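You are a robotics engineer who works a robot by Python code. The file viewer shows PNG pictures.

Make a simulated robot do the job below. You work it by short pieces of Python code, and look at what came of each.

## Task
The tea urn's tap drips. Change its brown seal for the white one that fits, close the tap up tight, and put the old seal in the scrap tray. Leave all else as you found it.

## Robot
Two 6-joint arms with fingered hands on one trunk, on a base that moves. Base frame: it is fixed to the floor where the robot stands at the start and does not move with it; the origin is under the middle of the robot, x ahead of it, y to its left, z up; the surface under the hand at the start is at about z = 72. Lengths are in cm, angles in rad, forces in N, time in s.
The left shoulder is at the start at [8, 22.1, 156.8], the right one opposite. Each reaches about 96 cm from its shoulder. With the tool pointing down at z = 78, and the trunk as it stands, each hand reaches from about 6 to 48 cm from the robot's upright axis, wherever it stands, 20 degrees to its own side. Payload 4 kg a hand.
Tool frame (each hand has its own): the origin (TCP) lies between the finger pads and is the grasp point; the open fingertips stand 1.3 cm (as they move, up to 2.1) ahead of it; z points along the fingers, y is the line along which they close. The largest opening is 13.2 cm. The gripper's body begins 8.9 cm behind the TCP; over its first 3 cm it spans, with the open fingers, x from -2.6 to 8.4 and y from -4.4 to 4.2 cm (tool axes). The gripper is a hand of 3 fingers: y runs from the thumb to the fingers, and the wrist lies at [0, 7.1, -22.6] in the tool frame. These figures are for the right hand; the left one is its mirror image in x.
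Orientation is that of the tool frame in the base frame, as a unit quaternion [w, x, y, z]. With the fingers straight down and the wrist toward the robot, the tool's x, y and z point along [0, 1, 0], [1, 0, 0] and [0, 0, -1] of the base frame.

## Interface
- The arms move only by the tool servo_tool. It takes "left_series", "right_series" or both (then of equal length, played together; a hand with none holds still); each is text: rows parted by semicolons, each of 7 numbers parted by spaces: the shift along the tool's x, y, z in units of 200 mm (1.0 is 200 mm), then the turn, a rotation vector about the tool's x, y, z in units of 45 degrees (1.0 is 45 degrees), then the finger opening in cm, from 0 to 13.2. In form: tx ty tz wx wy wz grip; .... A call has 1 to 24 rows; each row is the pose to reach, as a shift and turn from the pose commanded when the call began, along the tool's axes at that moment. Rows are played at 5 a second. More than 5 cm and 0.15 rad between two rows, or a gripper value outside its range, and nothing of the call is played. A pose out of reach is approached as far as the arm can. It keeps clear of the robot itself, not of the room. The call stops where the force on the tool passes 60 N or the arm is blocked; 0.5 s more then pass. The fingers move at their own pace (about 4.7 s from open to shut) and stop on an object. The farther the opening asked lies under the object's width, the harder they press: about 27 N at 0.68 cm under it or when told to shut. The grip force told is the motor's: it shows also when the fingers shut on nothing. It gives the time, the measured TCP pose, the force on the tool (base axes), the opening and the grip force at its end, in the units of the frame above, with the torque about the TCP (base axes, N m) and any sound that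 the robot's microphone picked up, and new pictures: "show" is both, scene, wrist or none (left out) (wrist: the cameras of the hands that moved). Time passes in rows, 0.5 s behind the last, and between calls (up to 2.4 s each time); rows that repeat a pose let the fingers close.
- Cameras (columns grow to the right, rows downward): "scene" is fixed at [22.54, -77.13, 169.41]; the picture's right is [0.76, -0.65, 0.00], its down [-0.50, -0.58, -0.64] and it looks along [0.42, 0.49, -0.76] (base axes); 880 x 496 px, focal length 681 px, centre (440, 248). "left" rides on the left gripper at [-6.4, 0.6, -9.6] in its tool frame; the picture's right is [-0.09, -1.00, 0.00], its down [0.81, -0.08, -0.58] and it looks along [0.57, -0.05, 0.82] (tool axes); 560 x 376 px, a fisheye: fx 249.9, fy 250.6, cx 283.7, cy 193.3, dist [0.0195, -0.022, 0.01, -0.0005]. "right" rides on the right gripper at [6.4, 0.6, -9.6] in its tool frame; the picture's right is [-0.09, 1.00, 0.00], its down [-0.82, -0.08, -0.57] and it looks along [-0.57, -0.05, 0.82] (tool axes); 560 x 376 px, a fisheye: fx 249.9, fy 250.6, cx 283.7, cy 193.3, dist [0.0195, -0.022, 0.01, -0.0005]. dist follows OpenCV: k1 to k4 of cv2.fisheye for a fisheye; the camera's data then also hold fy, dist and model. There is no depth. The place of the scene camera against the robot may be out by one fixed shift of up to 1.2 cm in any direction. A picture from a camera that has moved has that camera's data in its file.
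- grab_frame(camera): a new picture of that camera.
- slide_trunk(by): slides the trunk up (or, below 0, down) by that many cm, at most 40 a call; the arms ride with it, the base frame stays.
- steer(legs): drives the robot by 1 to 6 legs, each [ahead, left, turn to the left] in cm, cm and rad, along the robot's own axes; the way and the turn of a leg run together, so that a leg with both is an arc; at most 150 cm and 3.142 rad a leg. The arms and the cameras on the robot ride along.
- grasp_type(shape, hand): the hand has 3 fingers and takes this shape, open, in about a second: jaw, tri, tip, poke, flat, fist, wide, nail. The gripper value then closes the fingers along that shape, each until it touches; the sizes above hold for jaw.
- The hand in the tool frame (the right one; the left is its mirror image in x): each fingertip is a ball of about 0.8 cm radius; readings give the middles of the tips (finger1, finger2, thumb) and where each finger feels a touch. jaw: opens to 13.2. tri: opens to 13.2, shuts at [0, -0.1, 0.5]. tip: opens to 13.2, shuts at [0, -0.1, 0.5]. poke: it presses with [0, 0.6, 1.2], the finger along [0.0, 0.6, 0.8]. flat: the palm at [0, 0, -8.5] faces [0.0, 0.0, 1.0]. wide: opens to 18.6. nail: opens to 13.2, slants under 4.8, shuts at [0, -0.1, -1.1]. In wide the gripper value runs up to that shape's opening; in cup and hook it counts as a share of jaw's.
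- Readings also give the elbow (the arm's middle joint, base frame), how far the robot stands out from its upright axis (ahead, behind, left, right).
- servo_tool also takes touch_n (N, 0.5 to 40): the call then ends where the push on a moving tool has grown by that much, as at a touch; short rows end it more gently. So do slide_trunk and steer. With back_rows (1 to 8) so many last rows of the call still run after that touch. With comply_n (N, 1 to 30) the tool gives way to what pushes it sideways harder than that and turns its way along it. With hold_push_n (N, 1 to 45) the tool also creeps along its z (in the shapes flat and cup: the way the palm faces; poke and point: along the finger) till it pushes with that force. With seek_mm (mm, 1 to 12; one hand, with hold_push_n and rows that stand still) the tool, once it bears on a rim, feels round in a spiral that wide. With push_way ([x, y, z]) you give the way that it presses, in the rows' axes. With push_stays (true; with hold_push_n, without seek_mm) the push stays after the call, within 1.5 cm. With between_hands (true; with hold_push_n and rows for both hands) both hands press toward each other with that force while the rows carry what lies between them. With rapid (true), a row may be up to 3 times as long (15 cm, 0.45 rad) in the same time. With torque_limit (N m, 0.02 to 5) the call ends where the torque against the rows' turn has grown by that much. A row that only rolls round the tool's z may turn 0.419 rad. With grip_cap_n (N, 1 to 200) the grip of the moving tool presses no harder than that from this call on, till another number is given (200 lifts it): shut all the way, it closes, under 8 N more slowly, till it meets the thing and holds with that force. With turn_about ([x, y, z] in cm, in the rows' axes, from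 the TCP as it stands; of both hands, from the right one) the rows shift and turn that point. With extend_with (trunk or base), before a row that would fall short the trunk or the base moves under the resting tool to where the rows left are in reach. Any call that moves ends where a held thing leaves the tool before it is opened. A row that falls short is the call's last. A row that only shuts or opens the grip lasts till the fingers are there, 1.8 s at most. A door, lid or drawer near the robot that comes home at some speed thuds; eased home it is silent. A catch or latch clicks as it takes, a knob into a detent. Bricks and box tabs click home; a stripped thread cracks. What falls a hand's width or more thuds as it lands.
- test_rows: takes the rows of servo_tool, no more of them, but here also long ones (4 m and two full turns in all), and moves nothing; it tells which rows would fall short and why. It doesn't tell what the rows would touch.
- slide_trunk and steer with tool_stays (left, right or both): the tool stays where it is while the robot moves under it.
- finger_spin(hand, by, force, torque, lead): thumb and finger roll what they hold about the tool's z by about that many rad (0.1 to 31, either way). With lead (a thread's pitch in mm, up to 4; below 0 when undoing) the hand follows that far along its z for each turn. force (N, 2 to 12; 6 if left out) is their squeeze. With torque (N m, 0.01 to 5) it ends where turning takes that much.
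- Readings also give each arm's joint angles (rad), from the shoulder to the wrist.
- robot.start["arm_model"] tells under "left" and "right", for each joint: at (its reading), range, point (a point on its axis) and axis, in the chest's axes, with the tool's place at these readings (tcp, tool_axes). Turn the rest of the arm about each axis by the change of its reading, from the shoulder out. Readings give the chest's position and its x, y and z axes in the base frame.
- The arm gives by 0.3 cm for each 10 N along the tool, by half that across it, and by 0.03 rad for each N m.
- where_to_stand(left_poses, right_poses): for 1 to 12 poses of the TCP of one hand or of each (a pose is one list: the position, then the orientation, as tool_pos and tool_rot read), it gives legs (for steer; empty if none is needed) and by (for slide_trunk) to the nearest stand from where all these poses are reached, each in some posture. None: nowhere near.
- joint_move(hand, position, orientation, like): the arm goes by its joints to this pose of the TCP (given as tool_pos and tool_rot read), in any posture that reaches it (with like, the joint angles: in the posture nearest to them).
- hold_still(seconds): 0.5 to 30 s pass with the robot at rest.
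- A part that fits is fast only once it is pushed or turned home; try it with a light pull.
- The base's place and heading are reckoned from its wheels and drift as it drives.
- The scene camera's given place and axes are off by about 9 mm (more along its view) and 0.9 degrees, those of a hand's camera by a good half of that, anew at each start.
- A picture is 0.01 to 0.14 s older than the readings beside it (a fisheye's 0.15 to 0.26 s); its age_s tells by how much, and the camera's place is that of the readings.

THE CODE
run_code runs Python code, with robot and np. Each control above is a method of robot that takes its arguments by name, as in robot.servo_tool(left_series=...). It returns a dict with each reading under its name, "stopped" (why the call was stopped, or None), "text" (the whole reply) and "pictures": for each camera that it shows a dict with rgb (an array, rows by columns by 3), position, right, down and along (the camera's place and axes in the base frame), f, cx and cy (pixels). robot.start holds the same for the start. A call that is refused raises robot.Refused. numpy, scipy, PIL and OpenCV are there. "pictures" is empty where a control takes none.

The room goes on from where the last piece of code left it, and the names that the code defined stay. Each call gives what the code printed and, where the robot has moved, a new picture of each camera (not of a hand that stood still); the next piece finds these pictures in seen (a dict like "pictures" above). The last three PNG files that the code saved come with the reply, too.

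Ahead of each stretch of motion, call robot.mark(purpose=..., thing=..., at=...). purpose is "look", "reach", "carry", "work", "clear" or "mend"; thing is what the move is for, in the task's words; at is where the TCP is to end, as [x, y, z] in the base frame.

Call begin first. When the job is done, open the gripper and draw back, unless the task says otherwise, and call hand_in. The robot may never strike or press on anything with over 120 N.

Request:
begin()

```text
The code runs in /workdir/runs/start0.
clock: 0.0
left_tool_pos: [52.66, 43.02, 90.8]
left_tool_rot: [0.0, 0.707, 0.708, -0.002]
left_wrist_force: [-0.5, 0.5, 0.2]
left_moment: [0.02, -0.03, 0.02]
left_gripper_width: 13.19
left_grip_force: 0.0
left_shape: jaw
left_fingertips: [[-1.2, 7.34, 0.57], [1.21, 7.46, 0.52], [-0.09, -7.55, 0.32]]
left_joint angles: [0.387, 0.595, 0.0, 0.661, -0.258, -1.904, -0.389]
left_elbow: [30.43, 31.08, 127.97]
right_tool_pos: [57.25, -9.29, 94.29]
right_tool_rot: [0.0, 0.708, 0.707, -0.001]
right_wrist_force: [-0.5, -0.5, -0.5]
right_moment: [-0.01, 0.03, -0.01]
right_gripper_width: 13.19
right_grip_force: 0.0
right_shape: jaw
right_fingertips: [[1.24, 7.36, 0.54], [-1.22, 7.32, 0.57], [-0.02, -7.49, 0.36]]
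right_joint angles: [-0.223, 0.62, 0.0, 0.723, 0.159, -2.019, 0.243]
right_elbow: [32.2, -16.57, 128.37]
trunk travel left (down, up): [-82.0, 2.0]
robot x, y, heading: [-0.21, -0.26, 0.003]
stands out: [70.3, 29.0, 48.2, 30.5]
chest position: [0.57, 0.18, 156.83]
chest axes: [[1.0, 0.0, -0.0033], [0.0, 1.0, -0.0009], [0.0033, 0.0009, 1.0]]
at 0 s; pictures: scene, right, left
```

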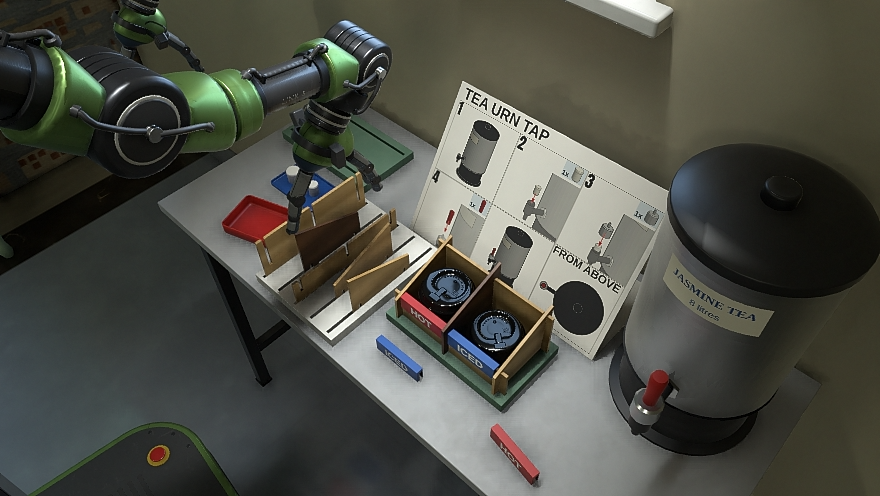

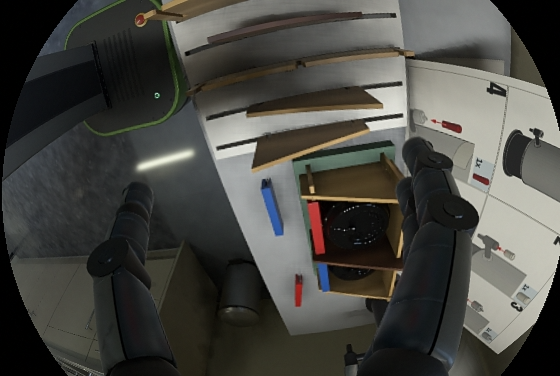

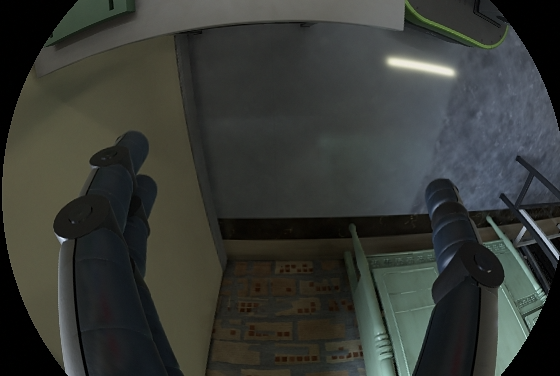

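```python
from PIL import Image
import cv2
S=robot.start
print(S.keys())
for k,v in S['pictures'].items():
    print(k,{a:(b if a!='rgb' else b.shape) for a,b in v.items()})
print(S['arm_model'])
def crop(pic,box,scale,name):
    im=Image.fromarray(pic['rgb'] if isinstance(pic,dict) else pic).crop(box)
    im=im.resize((int(im.width*scale),int(im.height*scale)),Image.LANCZOS)
    im.save(name)
sc=S['pictures']['scene']
crop(sc,(400,70,680,370),4,'a.png')
crop(sc,(600,340,720,460),8,'b.png')
crop(sc,(210,110,430,260),5,'c.png')
```

```text
dict_keys(['stopped', 'text', 'clock', 'left_tool_pos', 'left_tool_rot', 'left_wrist_force', 'left_moment', 'left_gripper_width', 'left_grip_force', 'left_shape', 'left_fingertips', 'left_joint angles', 'left_elbow', 'right_tool_pos', 'right_tool_rot', 'right_wrist_force', 'right_moment', 'right_gripper_width', 'right_grip_force', 'right_shape', 'right_fingertips', 'right_joint angles', 'right_elbow', 'trunk travel left (down, up)', 'robot x, y, heading', 'stands out', 'chest position', 'chest axes', 'pictures', 'arm_model'])
scene {'position': array([ 22.54, -77.13, 169.41]), 'right': array([ 0.7598, -0.6501,  0.    ]), 'down': array([-0.4969, -0.5807, -0.6449]), 'along': array([ 0.4193,  0.49  , -0.7643]), 'f': 681.4, 'cx': 440.0, 'cy': 248.0, 'age_s': 0.05, 'rgb': (496, 880, 3)}
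right {'position': array([ 57.82,  -2.85, 103.8 ]), 'right': array([ 0.9958, -0.0916, -0.0011]), 'down': array([-0.0743, -0.8139,  0.5762]), 'along': array([-0.0538, -0.5738, -0.8172]), 'f': 249.9, 'cx': 283.7, 'cy': 193.3, 'fy': 250.6, 'dist': array([ 0.0195, -0.022 ,  0.01  , -0.0005]), 'model': 'fisheye', 'age_s': 0.23, 'rgb': (376, 560, 3)}
left {'position': array([ 53.2 ,  36.87, 100.53]), 'right': array([-0.9958, -0.0919,  0.0023]), 'down': array([-0.074 ,  0.8159,  0.5735]), 'along': array([-0.0546,  0.5709, -0.8192]), 'f': 249.9, 'cx': 283.7, 'cy': 193.3, 'fy': 250.6, 'dist': array([ 0.0195, -0.022 ,  0.01  , -0.0005]), 'model': 'fisheye', 'age_s': 0.178, 'rgb': (376, 560, 3)}
{'left': {'at': [0.38694, 0.59428, 0.0, 0.66148, -0.25866, -1.90381, -0.38956], 'range': [[-1.8675, 1.8675], [-1.15192, 2.16421], [0.0, 0.0], [0.03491, 2.56563], [-2.86234, 2.86234], [-2.00713, 2.00713], [-3.00197, 3.00197]], 'point': [[7.46, 21.93, 10.42], [7.49, 21.94, 0.06], [13.35, 24.32, -9.24], [29.94, 31.08, -28.8], [38.51, 34.57, -35.77], [59.01, 42.92, -42.9], [54.54, 42.92, -48.28]], 'axis': [[-0.0033, -0.0009, 1.0], [0.3774, -0.926, 0.0004], [0.0, 0.0, 0.0], [0.3774, -0.926, 0.0004], [-0.8815, -0.3591, 0.3065], [0.2923, -0.9249, -0.2431], [0.6386, -0.0005, 0.7695]], 'slides': [False, False, False, False, False, False, False], 'tcp': [52.07, 42.93, -65.5], 'tool_axes': [[0.0, 1.0, 0.0006], [1.0, 0.0, 0.0055], [0.0055, 0.0006, -1.0]]}, 'right': {'at': [-0.2234, 0.61872, 0.0, 0.72257, 0.1583, -2.02022, 0.24173], 'range': [[-1.8675, 1.8675], [-1.15192, 2.16421], [0.0, 0.0], [0.03491, 2.56563], [-2.86234, 2.86234], [-2.00713, 2.00713], [-3.00197, 3.00197]], 'point': [[7.46, -22.24, 10.38], [7.49, -22.23, 0.02], [13.88, -20.78, -9.12], [31.81, -16.7, -28.24], [41.38, -14.52, -34.39], [63.48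, -9.5, -39.61], [59.01, -9.5, -44.99]], 'axis': [[0.0033, 0.0009, -1.0], [0.2215, -0.9752, -0.0002], [0.0, 0.0, 0.0], [0.2215, -0.9752, -0.0002], [0.9503, 0.2159, -0.2241], [0.1843, -0.9708, -0.1538], [-0.6387, 0.0006, -0.7694]], 'slides': [False, False, False, False, False, False, False], 'tcp': [56.53, -9.48, -62.2], 'tool_axes': [[-0.0001, 1.0, 0.0009], [1.0, 0.0001, 0.0053], [0.0053, 0.0009, -1.0]]}}
at 0 s; pictures: a.png, b.png, c.png
```

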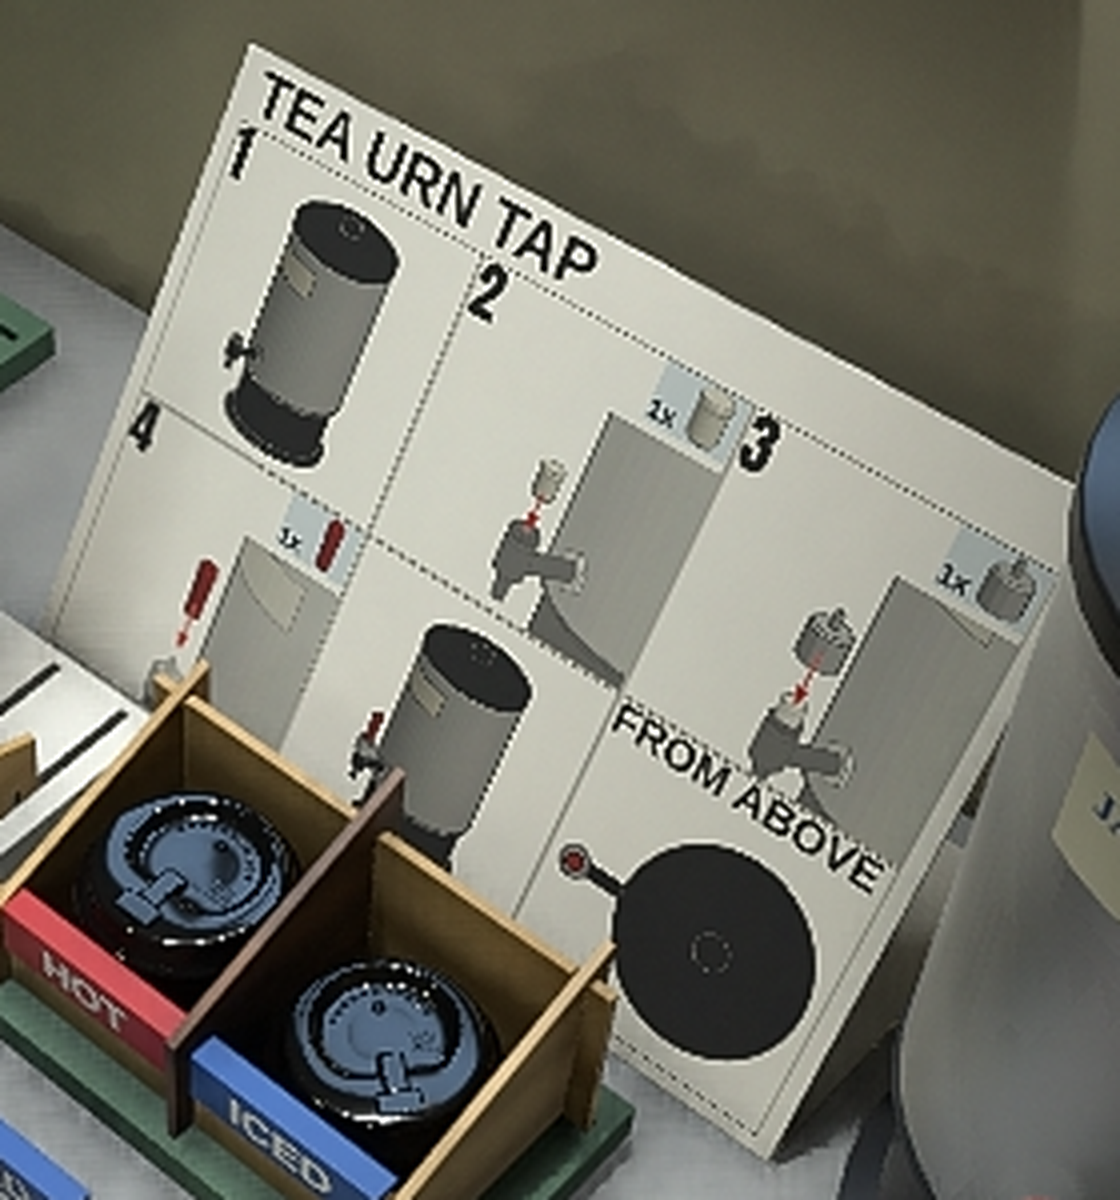

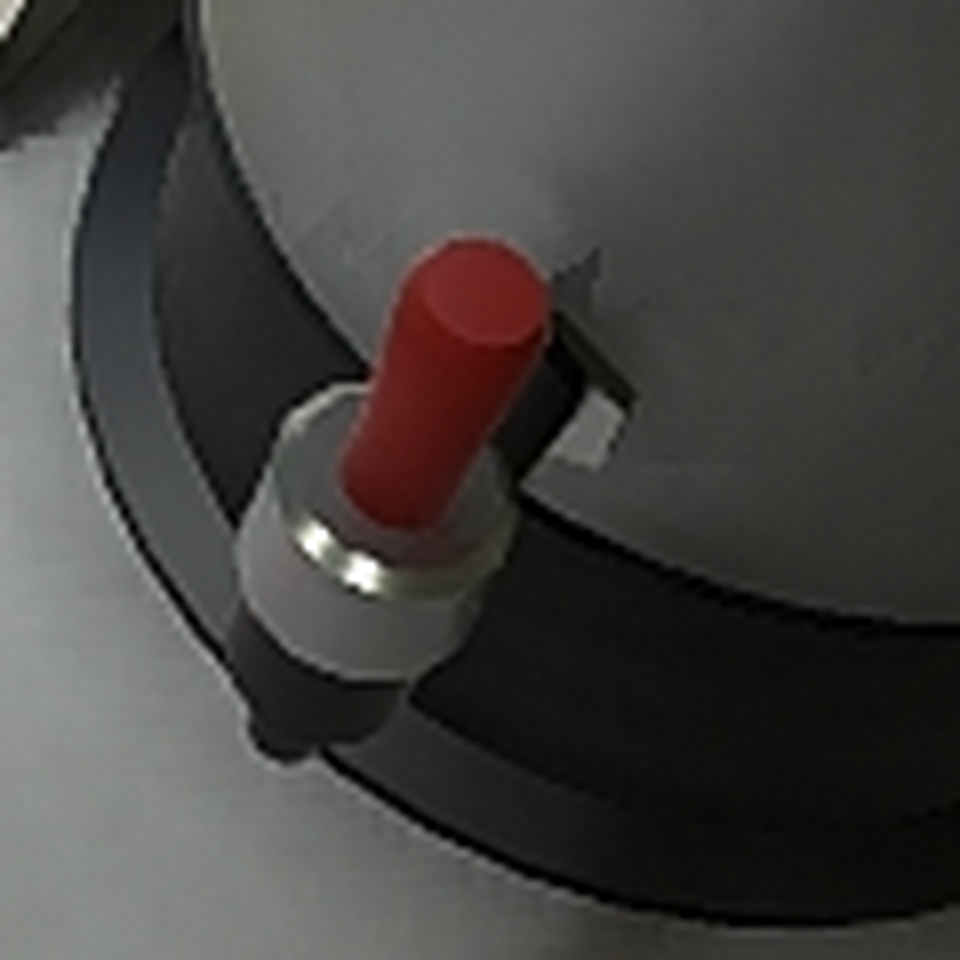

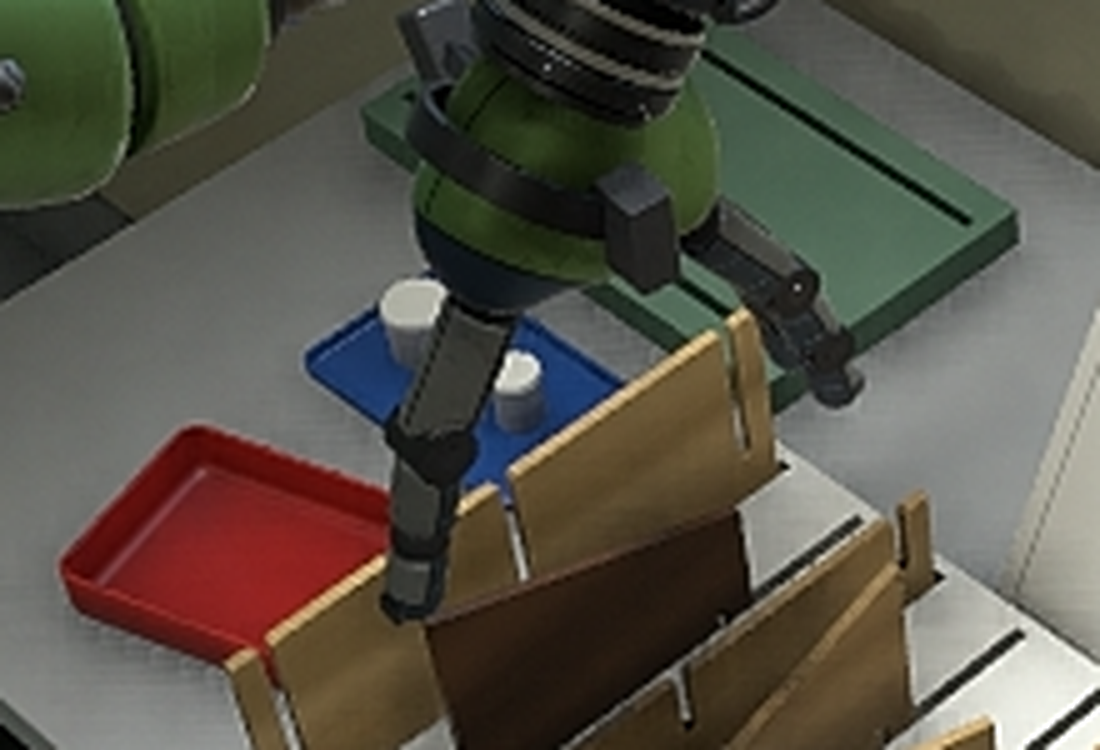

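```python
def ray(p,u,v):
    if p.get('model')=='fisheye':
        K=np.array([[p['f'],0,p['cx']],[0,p['fy'],p['cy']],[0,0,1.]])
        xd=(u-p['cx'])/p['f']; yd=(v-p['cy'])/p['fy']
        td=np.hypot(xd,yd); k=p['dist']; t=td
        for i in range(20):
            f=t*(1+k[0]*t**2+k[1]*t**4+k[2]*t**6+k[3]*t**8)-td
            df=1+3*k[0]*t**2+5*k[1]*t**4+7*k[2]*t**6+9*k[3]*t**8
            t-=f/df
        s=np.sin(t)/max(td,1e-9)
        d=p['right']*xd*s+p['down']*yd*s+p['along']*np.cos(t)
    else:
        d=p['right']*(u-p['cx'])/p['f']+p['down']*(v-p['cy'])/p['f']+p['along']
    return np.array(p['position'],float),d/np.linalg.norm(d)
def onz(p,u,v,z):
    o,d=ray(p,u,v); return o+d*(z-o[2])/d[2]
def proj(p,X):
    X=np.array(X,float)-p['position']
    x,y,z=X@p['right'],X@p['down'],X@p['along']
    if p.get('model')=='fisheye':
        r=np.hypot(x,y); t=np.arctan2(r,z); k=p['dist']
        td=t*(1+k[0]*t**2+k[1]*t**4+k[2]*t**6+k[3]*t**8)
        return np.array([p['cx']+p['f']*td*x/np.maximum(r,1e-9),p['cy']+p['fy']*td*y/np.maximum(r,1e-9)]).T
    return np.array([p['cx']+p['f']*x/z,p['cy']+p['f']*y/z]).T
np.set_printoptions(precision=2,suppress=True)
for n,(u,v) in dict(tableFL=(158,201),tableF=(489,496),tableBR=(822,384),tableB=(436,147),tableR=(758,496),red1=(222,224),red2=(249,195),blue1=(271,182),sealA=(293,181),sealB=(314,194),urnbaseL=(609,375),urnbaseF=(715,456),urnbaseR=(758,420),hot1=(492,436),hot2=(535,487),iced=(377,345),iced2=(420,381),green1=(386,318),green2=(503,412),green3=(558,353),sheetR=(594,360),sheetL=(413,230)).items():
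    print(n,onz(sc,u,v,72))
for z in range(80,100,2):
    print(z,onz(sc,660,376.5,z),onz(sc,647.5,401,z),onz(sc,635.5,432,z))
crop(sc,(560,120,880,496),3,'a.png')
crop(S['pictures']['right'],(280,0,560,376),3,'b.png')
```

```text
tableFL [41.37 31.01 72.  ]
tableF [ 51.12 -54.52  72.  ]
tableBR [103.92 -76.08  72.  ]
tableB [93.7   7.34 72.  ]
tableR [ 80.36 -79.54  72.  ]
red1 [47.99 17.24 72.  ]
red2 [55.95 20.72 72.  ]
blue1 [61.26 21.06 72.  ]
sealA [64.82 18.4  72.  ]
sealB [66.  12.5 72. ]
urnbaseL [ 79.27 -52.84  72.  ]
urnbaseF [ 80.74 -72.03  72.  ]
urnbaseR [ 90.67 -72.92  72.  ]
hot1 [ 57.71 -48.17  72.  ]
hot2 [ 57.05 -57.89  72.  ]
iced [ 54.21 -23.94  72.  ]
iced2 [ 55.37 -33.83  72.  ]
green1 [ 58.67 -20.62  72.  ]
green2 [ 61.73 -46.39  72.  ]
green3 [ 76.03 -44.65  72.  ]
sheetR [ 79.55 -49.41  72.  ]
sheetL [74.98 -7.9  72.  ]
80 [ 80.16 -59.91  80.  ] [ 75.56 -61.23  80.  ] [ 70.47 -63.16  80.  ]
82 [ 78.87 -60.3   82.  ] [ 74.37 -61.59  82.  ] [ 69.4  -63.47  82.  ]
84 [ 77.58 -60.68  84.  ] [ 73.19 -61.94  84.  ] [ 68.33 -63.78  84.  ]
86 [ 76.29 -61.07  86.  ] [ 72.  -62.3  86. ] [ 67.26 -64.09  86.  ]
88 [ 75.   -61.45  88.  ] [ 70.82 -62.65  88.  ] [ 66.19 -64.41  88.  ]
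90 [ 73.71 -61.84  90.  ] [ 69.63 -63.01  90.  ] [ 65.11 -64.72  90.  ]
92 [ 72.42 -62.22  92.  ] [ 68.44 -63.37  92.  ] [ 64.04 -65.03  92.  ]
94 [ 71.14 -62.61  94.  ] [ 67.26 -63.72  94.  ] [ 62.97 -65.34  94.  ]
96 [ 69.85 -62.99  96.  ] [ 66.07 -64.08  96.  ] [ 61.9  -65.66  96.  ]
98 [ 68.56 -63.38  98.  ] [ 64.89 -64.43  98.  ] [ 60.82 -65.97  98.  ]
at 0 s; pictures: a.png, b.png
```

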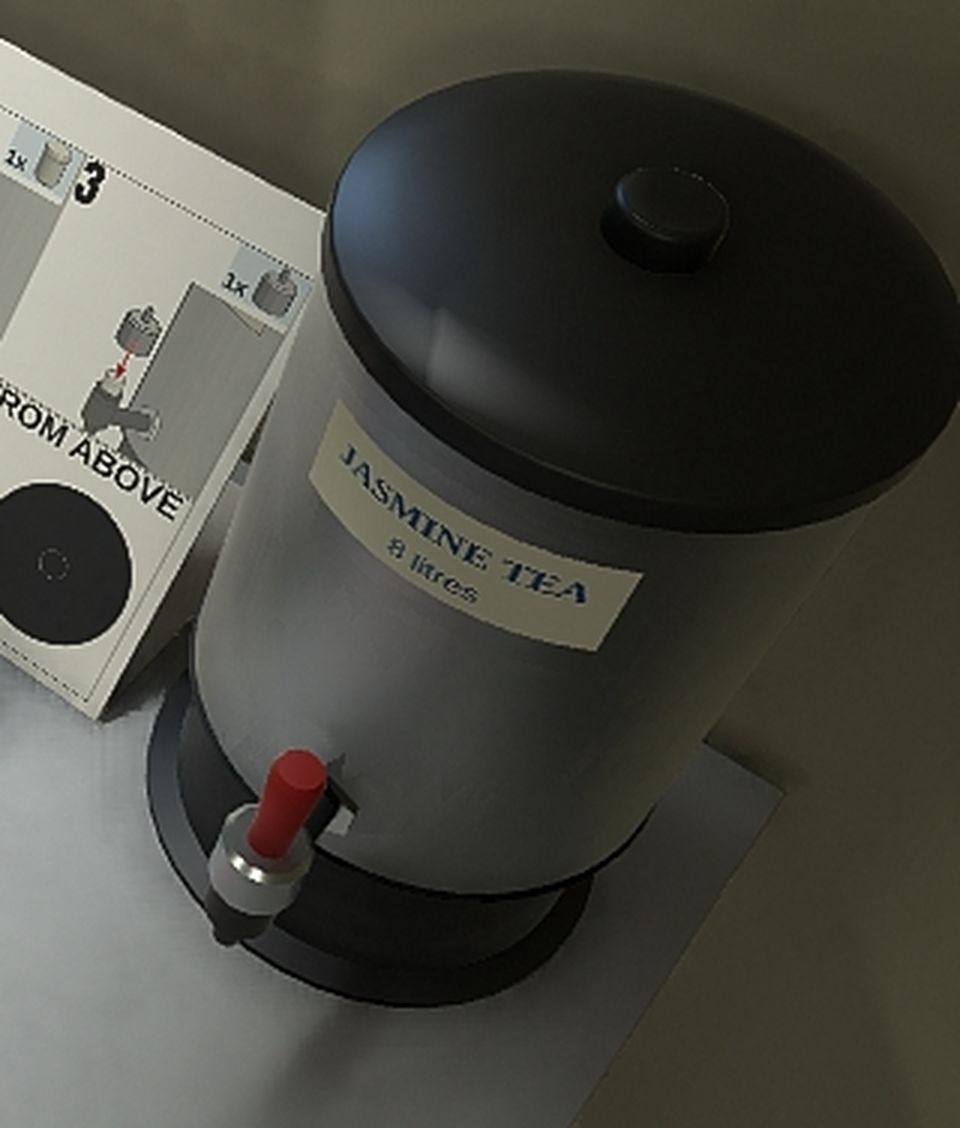

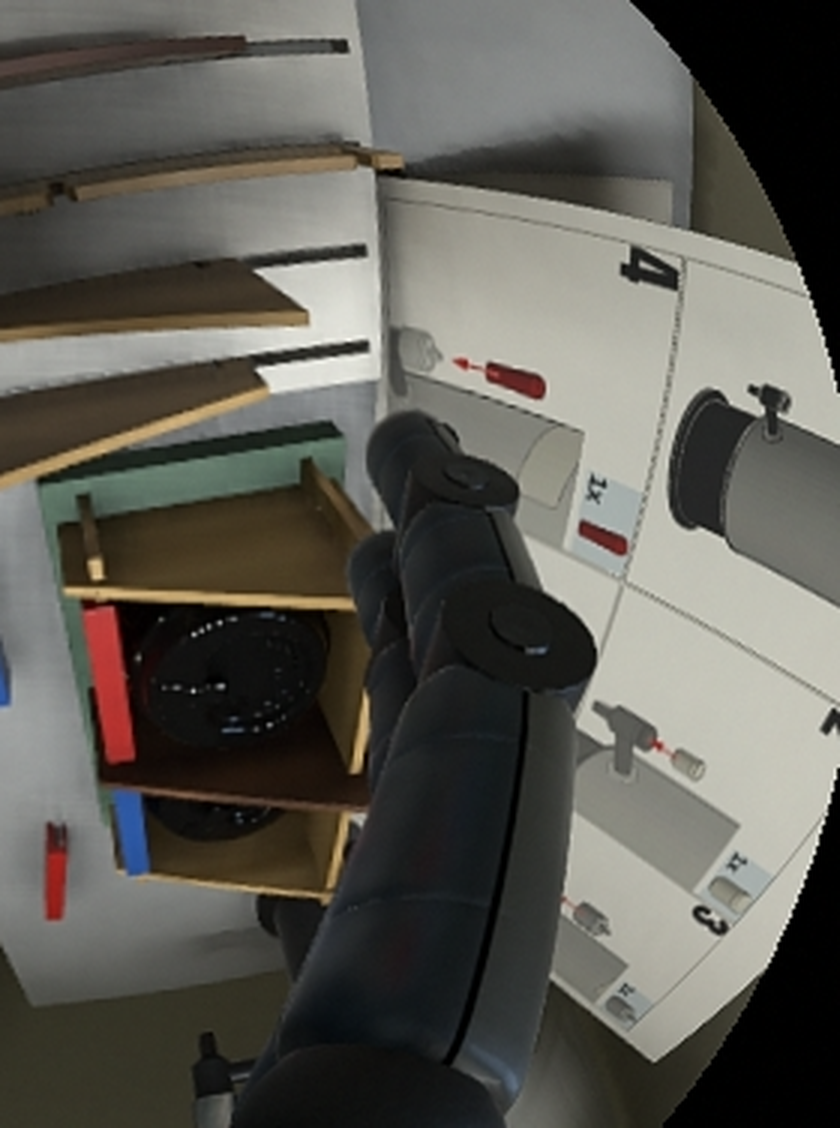

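```python
def tri(obs):
    A=np.zeros((3,3));b=np.zeros(3);R=[]
    for p,u,v in obs:
        o,d=ray(p,u,v);M=np.eye(3)-np.outer(d,d);A+=M;b+=M@o;R.append((M,o))
    X=np.linalg.solve(A,b)
    return X,[round(float(np.linalg.norm(M@(X-o))),2) for M,o in R]
r0=S['pictures']['right'];l0=S['pictures']['left']
print(tri([(sc,635.5,432),(r0,349,345)]))
def circ(P):
    P=np.array(P)[:,:2];A=np.c_[2*P,np.ones(len(P))];s=np.linalg.lstsq(A,(P**2).sum(1),rcond=None)[0]
    r=np.sqrt(s[2]+s[0]**2+s[1]**2);return s[:2],r,np.abs(np.linalg.norm(P-s[:2],axis=1)-r).max()
base=[(147,770),(158,710),(165,850),(300,980),(400,1006),(500,990),(560,945),(590,890)]
print(circ([onz(sc,560+u/3,120+v/3,72.5) for u,v in base]))
lid=[(326,230),(380,130),(470,83),(580,68),(700,95),(850,180),(940,280),(900,465),(760,505),(600,480),(450,410),(360,320)]
for z in range(100,120,2):
    print(z,circ([onz(sc,560+u/3,120+v/3,z) for u,v in lid]))
bot=[(192,660),(210,740),(320,848),(400,885),(480,897),(580,875),(645,825)]
for z in range(76,86,1):
    print(z,circ([onz(sc,560+u/3,120+v/3,z) for u,v in bot]))
crop(r0,(320,326,390,376),12,'a.png')
crop(sc,(260,150,340,210),12,'b.png')
crop(l0,(0,0,560,100),2.5,'c.png')
```

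```text
(array([ 68.43, -63.63,  82.83]), [0.47, 0.47])
(array([ 86.23, -61.82]), np.float64(11.478493740213848), np.float64(0.08635820236414204))
100 (array([100.51, -57.44]), np.float64(13.82981780238843), np.float64(0.30562604227070445))
102 (array([ 98.26, -58.01]), np.float64(13.431321395462001), np.float64(0.296819644280097))
104 (array([ 96.01, -58.57]), np.float64(13.03282498853539), np.float64(0.2880132462893421))
106 (array([ 93.77, -59.14]), np.float64(12.634328581609045), np.float64(0.27920684829887854))
108 (array([ 91.52, -59.71]), np.float64(12.23583217468214), np.float64(0.27040045030768667))
110 (array([ 89.27, -60.28]), np.float64(11.837335767755171), np.float64(0.26159405231652677))
112 (array([ 87.03, -60.84]), np.float64(11.438839360828593), np.float64(0.25278765432581096))
114 (array([ 84.78, -61.41]), np.float64(11.040342953902366), np.float64(0.24398125633535095))
116 (array([ 82.53, -61.98]), np.float64(10.64184654697548), np.float64(0.23517485834434382))
118 (array([ 80.29, -62.55]), np.float64(10.24335014004879), np.float64(0.2263684603532976))
76 (array([ 91.89, -60.2 ]), np.float64(12.272710279187441), np.float64(0.177612366779071))
77 (array([ 91.15, -60.38]), np.float64(12.141324878489897), np.float64(0.17571093902184565))
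78 (array([ 90.41, -60.56]), np.float64(12.009939477791315), np.float64(0.1738095112653646))
79 (array([ 89.67, -60.74]), np.float64(11.87855407709327), np.float64(0.17190808350848208))
80 (array([ 88.92, -60.92]), np.float64(11.74716867639543), np.float64(0.17000665575147167))
81 (array([ 88.18, -61.1 ]), np.float64(11.615783275697353), np.float64(0.16810522799455185))
82 (array([ 87.44, -61.28]), np.float64(11.484397874998773), np.float64(0.16620380023813475))
83 (array([ 86.7 , -61.46]), np.float64(11.353012474301234), np.float64(0.16430237248080815))
84 (array([ 85.95, -61.65]), np.float64(11.221627073602303), np.float64(0.16240094472456867))
85 (array([ 85.21, -61.83]), np.float64(11.090241672904327), np.float64(0.1604995169675867))
at 0 s; pictures: a.png, b.png, c.png
```

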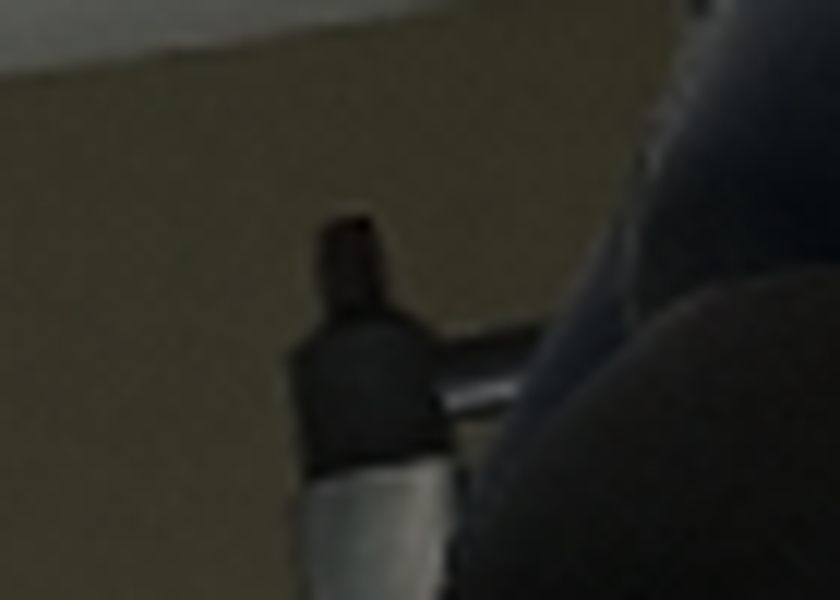

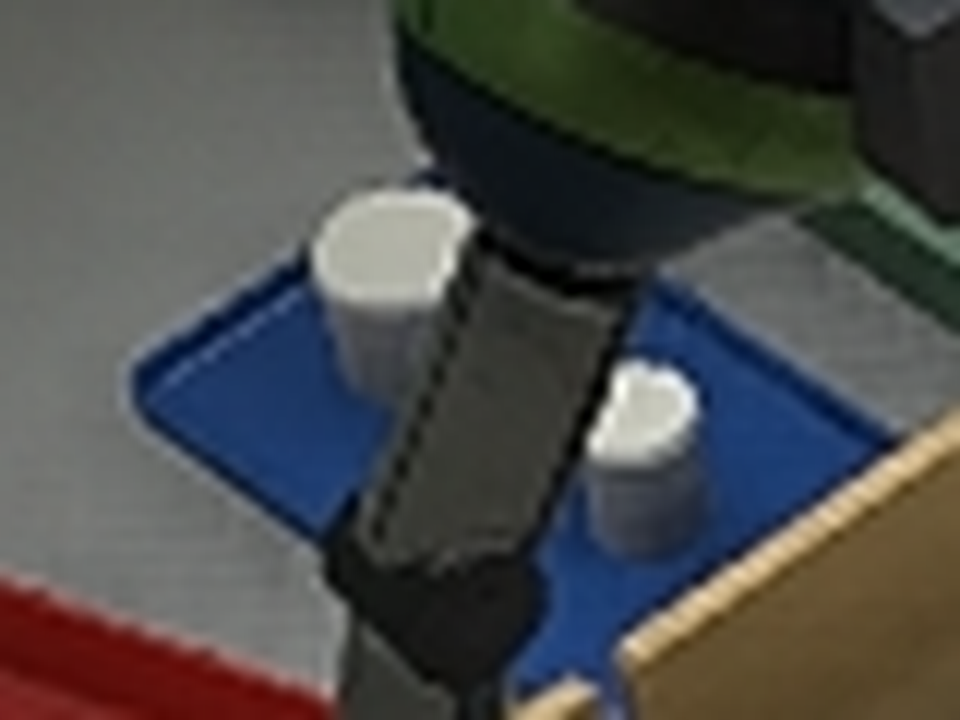

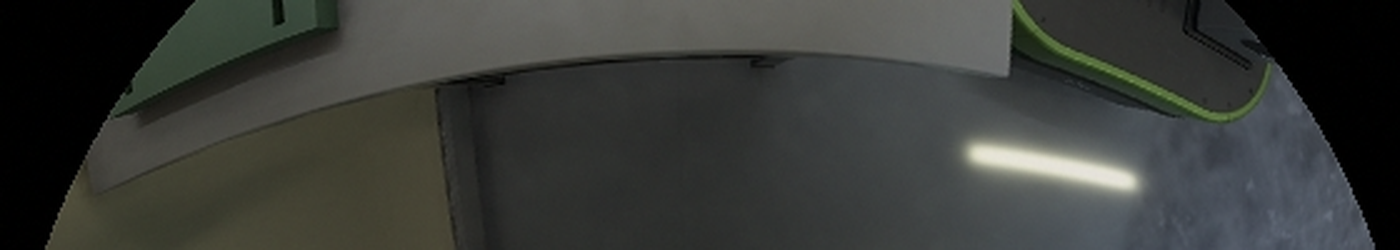

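```python
from scipy.spatial.transform import Rotation as Rot, Slerp
from scipy.optimize import least_squares
AM=S['arm_model']
def fk(h,q):
    m=AM[h];R=np.eye(3);t=np.zeros(3);pts=[]
    for i in range(7):
        p=np.array(m['point'][i]);a=np.array(m['axis'][i]);pts.append(R@p+t)
        if np.linalg.norm(a)<.5: continue
        Ri=Rot.from_rotvec(a/np.linalg.norm(a)*(q[i]-m['at'][i])).as_matrix()
        t=R@(p-Ri@p)+t;R=R@Ri
    return R@np.array(m['tcp'])+t,R@np.array(m['tool_axes']).T,np.array(pts)
def Rz(a): return Rot.from_rotvec([0,0,a]).as_matrix()
def down(deg):  # fingers down, tool y at this bearing
    return Rz(np.radians(deg))@np.array([[0,1,0],[1,0,0],[0,0,-1.]]).T
idx=[0,1,3,4,5,6]
def ik(h,P,R,chest,Rc,q0=None):
    m=AM[h];Pc=Rc.T@(np.array(P)-chest);RR=Rc.T@R
    lo=np.array(m['range'])[idx,0];hi=np.array(m['range'])[idx,1]
    def full(x):
        q=np.zeros(7);q[idx]=x;return q
    def f(x):
        p,r,_=fk(h,full(x));return np.r_[p-Pc,30*Rot.from_matrix(r@RR.T).as_rotvec()]
    x0=np.clip(np.array(m['at'] if q0 is None else q0)[idx],lo+1e-3,hi-1e-3)
    s=least_squares(f,x0,bounds=(lo,hi))
    q=full(s.x);return q,np.linalg.norm(s.fun),fk(h,q)[2]@Rc.T+chest
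print('leg',onz(sc,263,384,0),'base',[onz(sc,175,425,z) for z in (15,25,35)], tri([(sc,158,455),(r0,141,20)]))
print('board',tri([(sc,393,210),(r0,413,54)]),'sheet top',tri([(sc,462,81),(r0,560,103)]), 'caddy',tri([(sc,398,291),(r0,302,196)]))
print(onz(l0,403,30,72),onz(l0,38,77,72))
for (bx,by,hd,dz) in [(14,-45,0.113,-22),(12,-47,0.113,-25),(18,-47,0.113,-18),(14,-45,0,-22)]:
    ch=np.array([bx+.7,by+.4,156.8+dz]);Rc=Rz(hd);print('stand',bx,by,hd,dz)
    q=None
    for a in (0,45,95,130,160,190,220):
        q,e,p=ik('right',[68.4,-63.6,90.5],down(a),ch,Rc,q);print(' R',a,q,round(e,2),p[3],p[5])
    q=None
    for a in (0,-45,-90,-130,-170):
        q,e,p=ik('left',[68.4,-63.6,90.5],down(a),ch,Rc,q);print(' L',a,q,round(e,2),p[3],p[5])
    q=None
    for a in (0,-45,-90,-130,-170):
        q,e,p=ik('left',[65,18,74.5],down(a),ch,Rc,q);print(' Ls',a,q,round(e,2),p[3],p[5])
```

```text
leg [45.83 25.87  0.  ] base [array([21.67, 20.97, 15.  ]), array([21.72, 14.61, 25.  ]), array([21.78,  8.26, 35.  ])] (array([14.78, 11.84, 25.11]), [1.45, 1.45])
board (array([72.75, -4.51, 76.01]), [0.34, 0.34]) sheet top (array([89.39, -3.92, 91.11]), [5.0, 5.0]) caddy (array([ 59.58, -21.49,  78.92]), [1.27, 1.27])
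[39.95 33.2  72.  ] [90.76 38.57 72.  ]
stand 14 -45 0.113 -22
 R 0 [ 0.07  1.11  0.    0.03  0.03 -2.01  0.05] 13.8 [ 59.94 -64.22 121.69] [ 89.56 -62.86 104.22]
 R 45 [-0.03  1.13  0.    0.03 -0.42 -2.01 -0.67] 14.15 [ 59.88 -60.77 122.43] [ 89.58 -56.49 105.59]
 R 95 [-0.11  1.12  0.    0.03 -0.71 -1.69 -1.34] 17.94 [ 59.26 -57.98 122.12] [ 88.37 -51.37 105.01]
 R 130 [-0.11  1.12  0.    0.03 -0.7  -1.36 -1.85] 21.27 [ 59.27 -58.14 122.07] [ 88.39 -51.66 104.92]
 R 160 [-0.04  1.13  0.    0.03 -0.43 -1.07 -2.47] 23.55 [ 59.86 -60.57 122.46] [ 89.55 -56.13 105.63]
 R 190 [-0.02  1.13  0.    0.03 -0.15 -0.96 -3.  ] 24.75 [ 59.9  -61.05 122.38] [ 89.61 -57.   105.49]
 R 220 [-0.19  1.07  0.    0.03 -0.34 -0.86 -3.  ] 29.8 [ 57.9  -55.53 120.38] [ 85.58 -46.95 101.82]
 L 0 [-0.76  1.16  0.    0.21  0.43 -1.92  0.68] 0.68 [ 48.49 -43.46 123.59] [ 74.8  -63.11 113.3 ]
 L -45 [-0.83  1.2   0.    0.15 -0.05 -2.01 -0.08] 1.85 [ 47.11 -45.78 124.87] [ 71.69 -67.11 113.7 ]
 L -90 [-0.9   1.16  0.    0.21 -0.49 -1.87 -0.81] 0.13 [ 45.09 -47.35 123.49] [ 68.29 -70.55 113.11]
 L -130 [-0.93  1.23  0.    0.03 -0.7  -1.47 -1.31] 2.92 [ 44.7  -48.71 126.02] [ 66.25 -71.71 112.21]
 L -170 [-0.92  1.22  0.    0.03 -0.68 -1.08 -1.89] 6.59 [ 45.02 -48.29 125.69] [ 66.8  -70.89 111.58]
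 Ls 0 [ 0.54  0.94  0.    0.21 -0.4  -1.67 -0.58] 3.09 [ 45.55  -2.16 115.92] [69.19 15.91 98.63]
 Ls -45 [ 0.49  0.86  0.    0.32 -0.7  -1.39 -1.19] 0.0 [ 45.17  -4.24 113.5 ] [70.   13.01 97.06]
 Ls -90 [ 0.51  0.97  0.    0.03 -0.83 -0.82 -1.67] 3.64 [ 46.61  -2.63 116.93] [68.49 13.05 95.5 ]
 Ls -130 [ 0.59  0.96  0.    0.03 -0.3  -0.41 -2.73] 5.64 [ 44.86  -0.72 116.57] [65.27 16.47 94.84]
 Ls -170 [ 0.48  0.89  0.    0.03 -0.44 -0.24 -3.  ] 13.51 [ 46.03  -4.36 114.46] [67.    9.63 91.05]
stand 12 -47 0.113 -25
 R 0 [ 0.03  1.16  0.    0.03  0.06 -2.01  0.1 ] 13.76 [ 58.46 -64.81 120.47] [ 88.83 -62.23 104.49]
 R 45 [-0.05  1.18  0.    0.03 -0.41 -2.01 -0.67] 13.58 [ 58.33 -61.83 121.25] [ 88.72 -56.69 105.95]
 R 95 [-0.14  1.19  0.    0.03 -0.7  -1.74 -1.36] 17.09 [ 57.73 -58.82 121.4 ] [ 87.64 -51.13 106.23]
 R 130 [-0.14  1.19  0.    0.03 -0.69 -1.41 -1.86] 20.44 [ 57.76 -58.91 121.43] [ 87.71 -51.3  106.28]
 R 160 [-0.07  1.2   0.    0.03 -0.44 -1.13 -2.45] 22.75 [ 58.36 -61.07 121.84] [ 88.87 -55.27 107.03]
 R 190 [-0.05  1.2   0.    0.03 -0.14 -1.02 -3.  ] 23.92 [ 58.53 -61.98 121.86] [ 89.19 -56.97 107.08]
 R 220 [-0.21  1.15  0.    0.03 -0.3  -0.94 -3.  ] 29.07 [ 56.66 -56.56 120.15] [ 85.45 -47.   103.9 ]
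 L 0 [-0.72  1.21  0.    0.21  0.41 -1.98  0.66] 0.37 [ 47.69 -44.54 122.1 ] [ 75.09 -63.35 113.18]
 L -45 [-0.79  1.28  0.    0.07 -0.08 -2.01 -0.12] 1.52 [ 46.56 -47.1  124.76] [ 71.94 -67.42 113.5 ]
 L -90 [-0.86  1.29  0.    0.03 -0.51 -1.81 -0.83] 0.27 [ 44.93 -49.07 125.05] [ 68.65 -70.89 112.98]
 L -130 [-0.89  1.27  0.    0.03 -0.7  -1.49 -1.37] 3.65 [ 44.09 -49.83 124.59] [ 67.02 -72.25 112.13]
 L -170 [-0.87  1.27  0.    0.03 -0.64 -1.1  -1.97] 7.31 [ 44.52 -49.32 124.37] [ 67.79 -71.29 111.71]
 Ls 0 [ 0.55  0.99  0.    0.21 -0.41 -1.7  -0.61] 3.91 [ 44.18  -3.45 114.62] [68.38 15.27 98.88]
 Ls -45 [ 0.5   0.97  0.    0.21 -0.7  -1.37 -1.19] 0.66 [ 44.68  -4.85 113.82] [69.35 12.6  97.35]
 Ls -90 [ 0.52  1.03  0.    0.03 -0.8  -0.84 -1.72] 2.96 [ 45.2   -3.82 115.83] [67.88 12.75 95.95]
 Ls -130 [ 0.59  1.02  0.    0.03 -0.26 -0.46 -2.78] 4.96 [ 43.53  -1.94 115.52] [64.78 16.13 95.38]
 Ls -170 [ 0.48  0.95  0.    0.03 -0.43 -0.3  -3.  ] 13.87 [ 44.97  -5.7  113.38] [67.06  9.06 91.5 ]
stand 18 -47 0.113 -18
 R 0 [ 0.02  1.04  0.    0.03  0.06 -2.01  0.1 ] 14.56 [ 62.77 -64.69 123.11] [ 90.92 -62.07 103.5 ]
 R 45 [-0.09  1.05  0.    0.03 -0.38 -2.   -0.58] 15.25 [ 62.38 -60.8  123.54] [ 90.29 -54.97 104.28]
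 R 95 [-0.18  1.03  0.    0.03 -0.7  -1.68 -1.23] 18.84 [ 61.29 -57.82 122.86] [ 88.18 -49.56 103.04]
 R 130 [-0.19  1.02  0.    0.03 -0.74 -1.35 -1.71] 22.16 [ 61.09 -57.61 122.6 ] [ 87.77 -49.19 102.56]
 R 160 [-0.12  1.03  0.    0.03 -0.53 -1.04 -2.3 ] 24.63 [ 61.85 -59.81 122.89] [ 89.2  -53.18 103.09]
 R 190 [-0.06  1.03  0.    0.03 -0.14 -0.88 -3.  ] 25.75 [ 62.34 -61.88 123.01] [ 90.12 -56.96 103.31]
 R 220 [-0.24  0.98  0.    0.03 -0.34 -0.79 -3.  ] 29.64 [ 59.87 -56.35 121.11] [ 85.27 -47.    99.86]
 L 0 [-0.77  0.96  0.    0.49  0.45 -2.01  0.73] 1.05 [ 49.8  -43.97 120.51] [ 76.35 -64.36 112.51]
 L -45 [-0.85  1.18  0.    0.03 -0.03 -1.92 -0.05] 0.15 [ 50.59 -48.13 128.3 ] [ 73.53 -68.71 113.  ]
 L -90 [-0.92  1.17  0.    0.03 -0.47 -1.77 -0.72] 1.72 [ 48.61 -50.02 127.95] [ 69.82 -72.18 112.36]
 L -130 [-0.96  1.16  0.    0.03 -0.7  -1.47 -1.25] 4.91 [ 47.47 -50.82 127.36] [ 67.64 -73.58 111.27]
 L -170 [-0.95  1.15  0.    0.03 -0.71 -1.07 -1.83] 8.59 [ 47.68 -50.45 126.94] [ 67.99 -72.83 110.49]
 Ls 0 [ 0.6   0.88  0.    0.21 -0.44 -1.58 -0.61] 3.54 [ 47.35  -3.34 118.02] [68.98 15.49 98.99]
 Ls -45 [ 0.56  0.85  0.    0.21 -0.74 -1.25 -1.15] 0.35 [ 47.72  -4.75 117.11] [69.67 12.79 97.25]
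 Ls -90 [ 0.58  0.9   0.    0.03 -0.89 -0.71 -1.64] 3.03 [ 48.14  -3.51 118.78] [67.67 12.8  95.61]
 Ls -130 [ 0.67  0.89  0.    0.03 -0.21 -0.31 -2.88] 4.72 [ 46.14  -1.68 118.39] [64.02 16.03 94.91]
 Ls -170 [ 0.55  0.81  0.    0.03 -0.52 -0.11 -3.  ] 13.44 [ 47.26  -5.59 115.92] [65.57  8.66 90.5 ]
stand 14 -45 0 -22
 R 0 [-0.06  1.13  0.    0.03  0.04 -2.01  0.07] 11.85 [ 57.74 -64.6  122.5 ] [ 87.72 -62.72 105.72]
 R 45 [-0.16  1.15  0.    0.03 -0.41 -2.01 -0.65] 12.25 [ 57.6  -61.2  123.19] [ 87.58 -56.43 106.99]
 R 95 [-0.23  1.14  0.    0.03 -0.7  -1.67 -1.33] 16.06 [ 56.95 -58.65 122.76] [ 86.31 -51.74 106.2 ]
 R 130 [-0.23  1.14  0.    0.03 -0.7  -1.34 -1.84] 19.39 [ 56.96 -58.81 122.68] [ 86.31 -52.03 106.05]
 R 160 [-0.16  1.15  0.    0.03 -0.44 -1.05 -2.45] 21.68 [ 57.51 -61.04 123.  ] [ 87.38 -56.15 106.63]
 R 190 [-0.14  1.15  0.    0.03 -0.15 -0.93 -3.  ] 22.87 [ 57.59 -61.68 122.94] [ 87.51 -57.33 106.52]
 R 220 [-0.3   1.09  0.    0.03 -0.34 -0.84 -3.  ] 28.14 [ 55.66 -56.37 120.99] [ 83.61 -47.63 102.93]
 L 0 [-0.66  1.08  0.    0.36  0.45 -2.01  0.73] 1.01 [ 49.9  -43.96 120.76] [ 76.4  -64.36 112.63]
 L -45 [-0.73  1.22  0.    0.09 -0.04 -2.01 -0.06] 0.15 [ 49.36 -47.04 125.5 ] [ 73.26 -68.47 113.11]
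 L -90 [-0.81  1.24  0.    0.03 -0.47 -1.82 -0.75] 1.34 [ 47.63 -49.1  126.22] [ 69.53 -71.85 112.58]
 L -130 [-0.84  1.22  0.    0.03 -0.69 -1.51 -1.3 ] 4.59 [ 46.56 -49.91 125.72] [ 67.5  -73.31 111.64]
 L -170 [-0.83  1.21  0.    0.03 -0.68 -1.12 -1.88] 8.29 [ 46.84 -49.56 125.41] [ 67.98 -72.61 111.06]
 Ls 0 [ 0.69  0.93  0.    0.21 -0.42 -1.67 -0.61] 2.02 [ 47.3   -2.15 115.65] [70.23 16.58 98.11]
 Ls -45 [ 0.64  0.99  0.    0.03 -0.73 -1.27 -1.11] 0.99 [ 49.03  -2.67 117.53] [70.94 13.62 96.59]
 Ls -90 [ 0.66  0.96  0.    0.03 -0.83 -0.8  -1.7 ] 4.78 [ 48.3   -2.48 116.65] [69.46 13.86 94.99]
 Ls -130 [ 0.74  0.95  0.    0.03 -0.23 -0.41 -2.83] 6.68 [ 46.37  -0.48 116.32] [65.92 17.44 94.39]
 Ls -170 [ 0.62  0.88  0.    0.03 -0.47 -0.23 -3.  ] 14.56 [ 47.77  -4.51 113.96] [68.03  9.86 90.15]
at 0 s; pictures: none, as the robot has not moved
```

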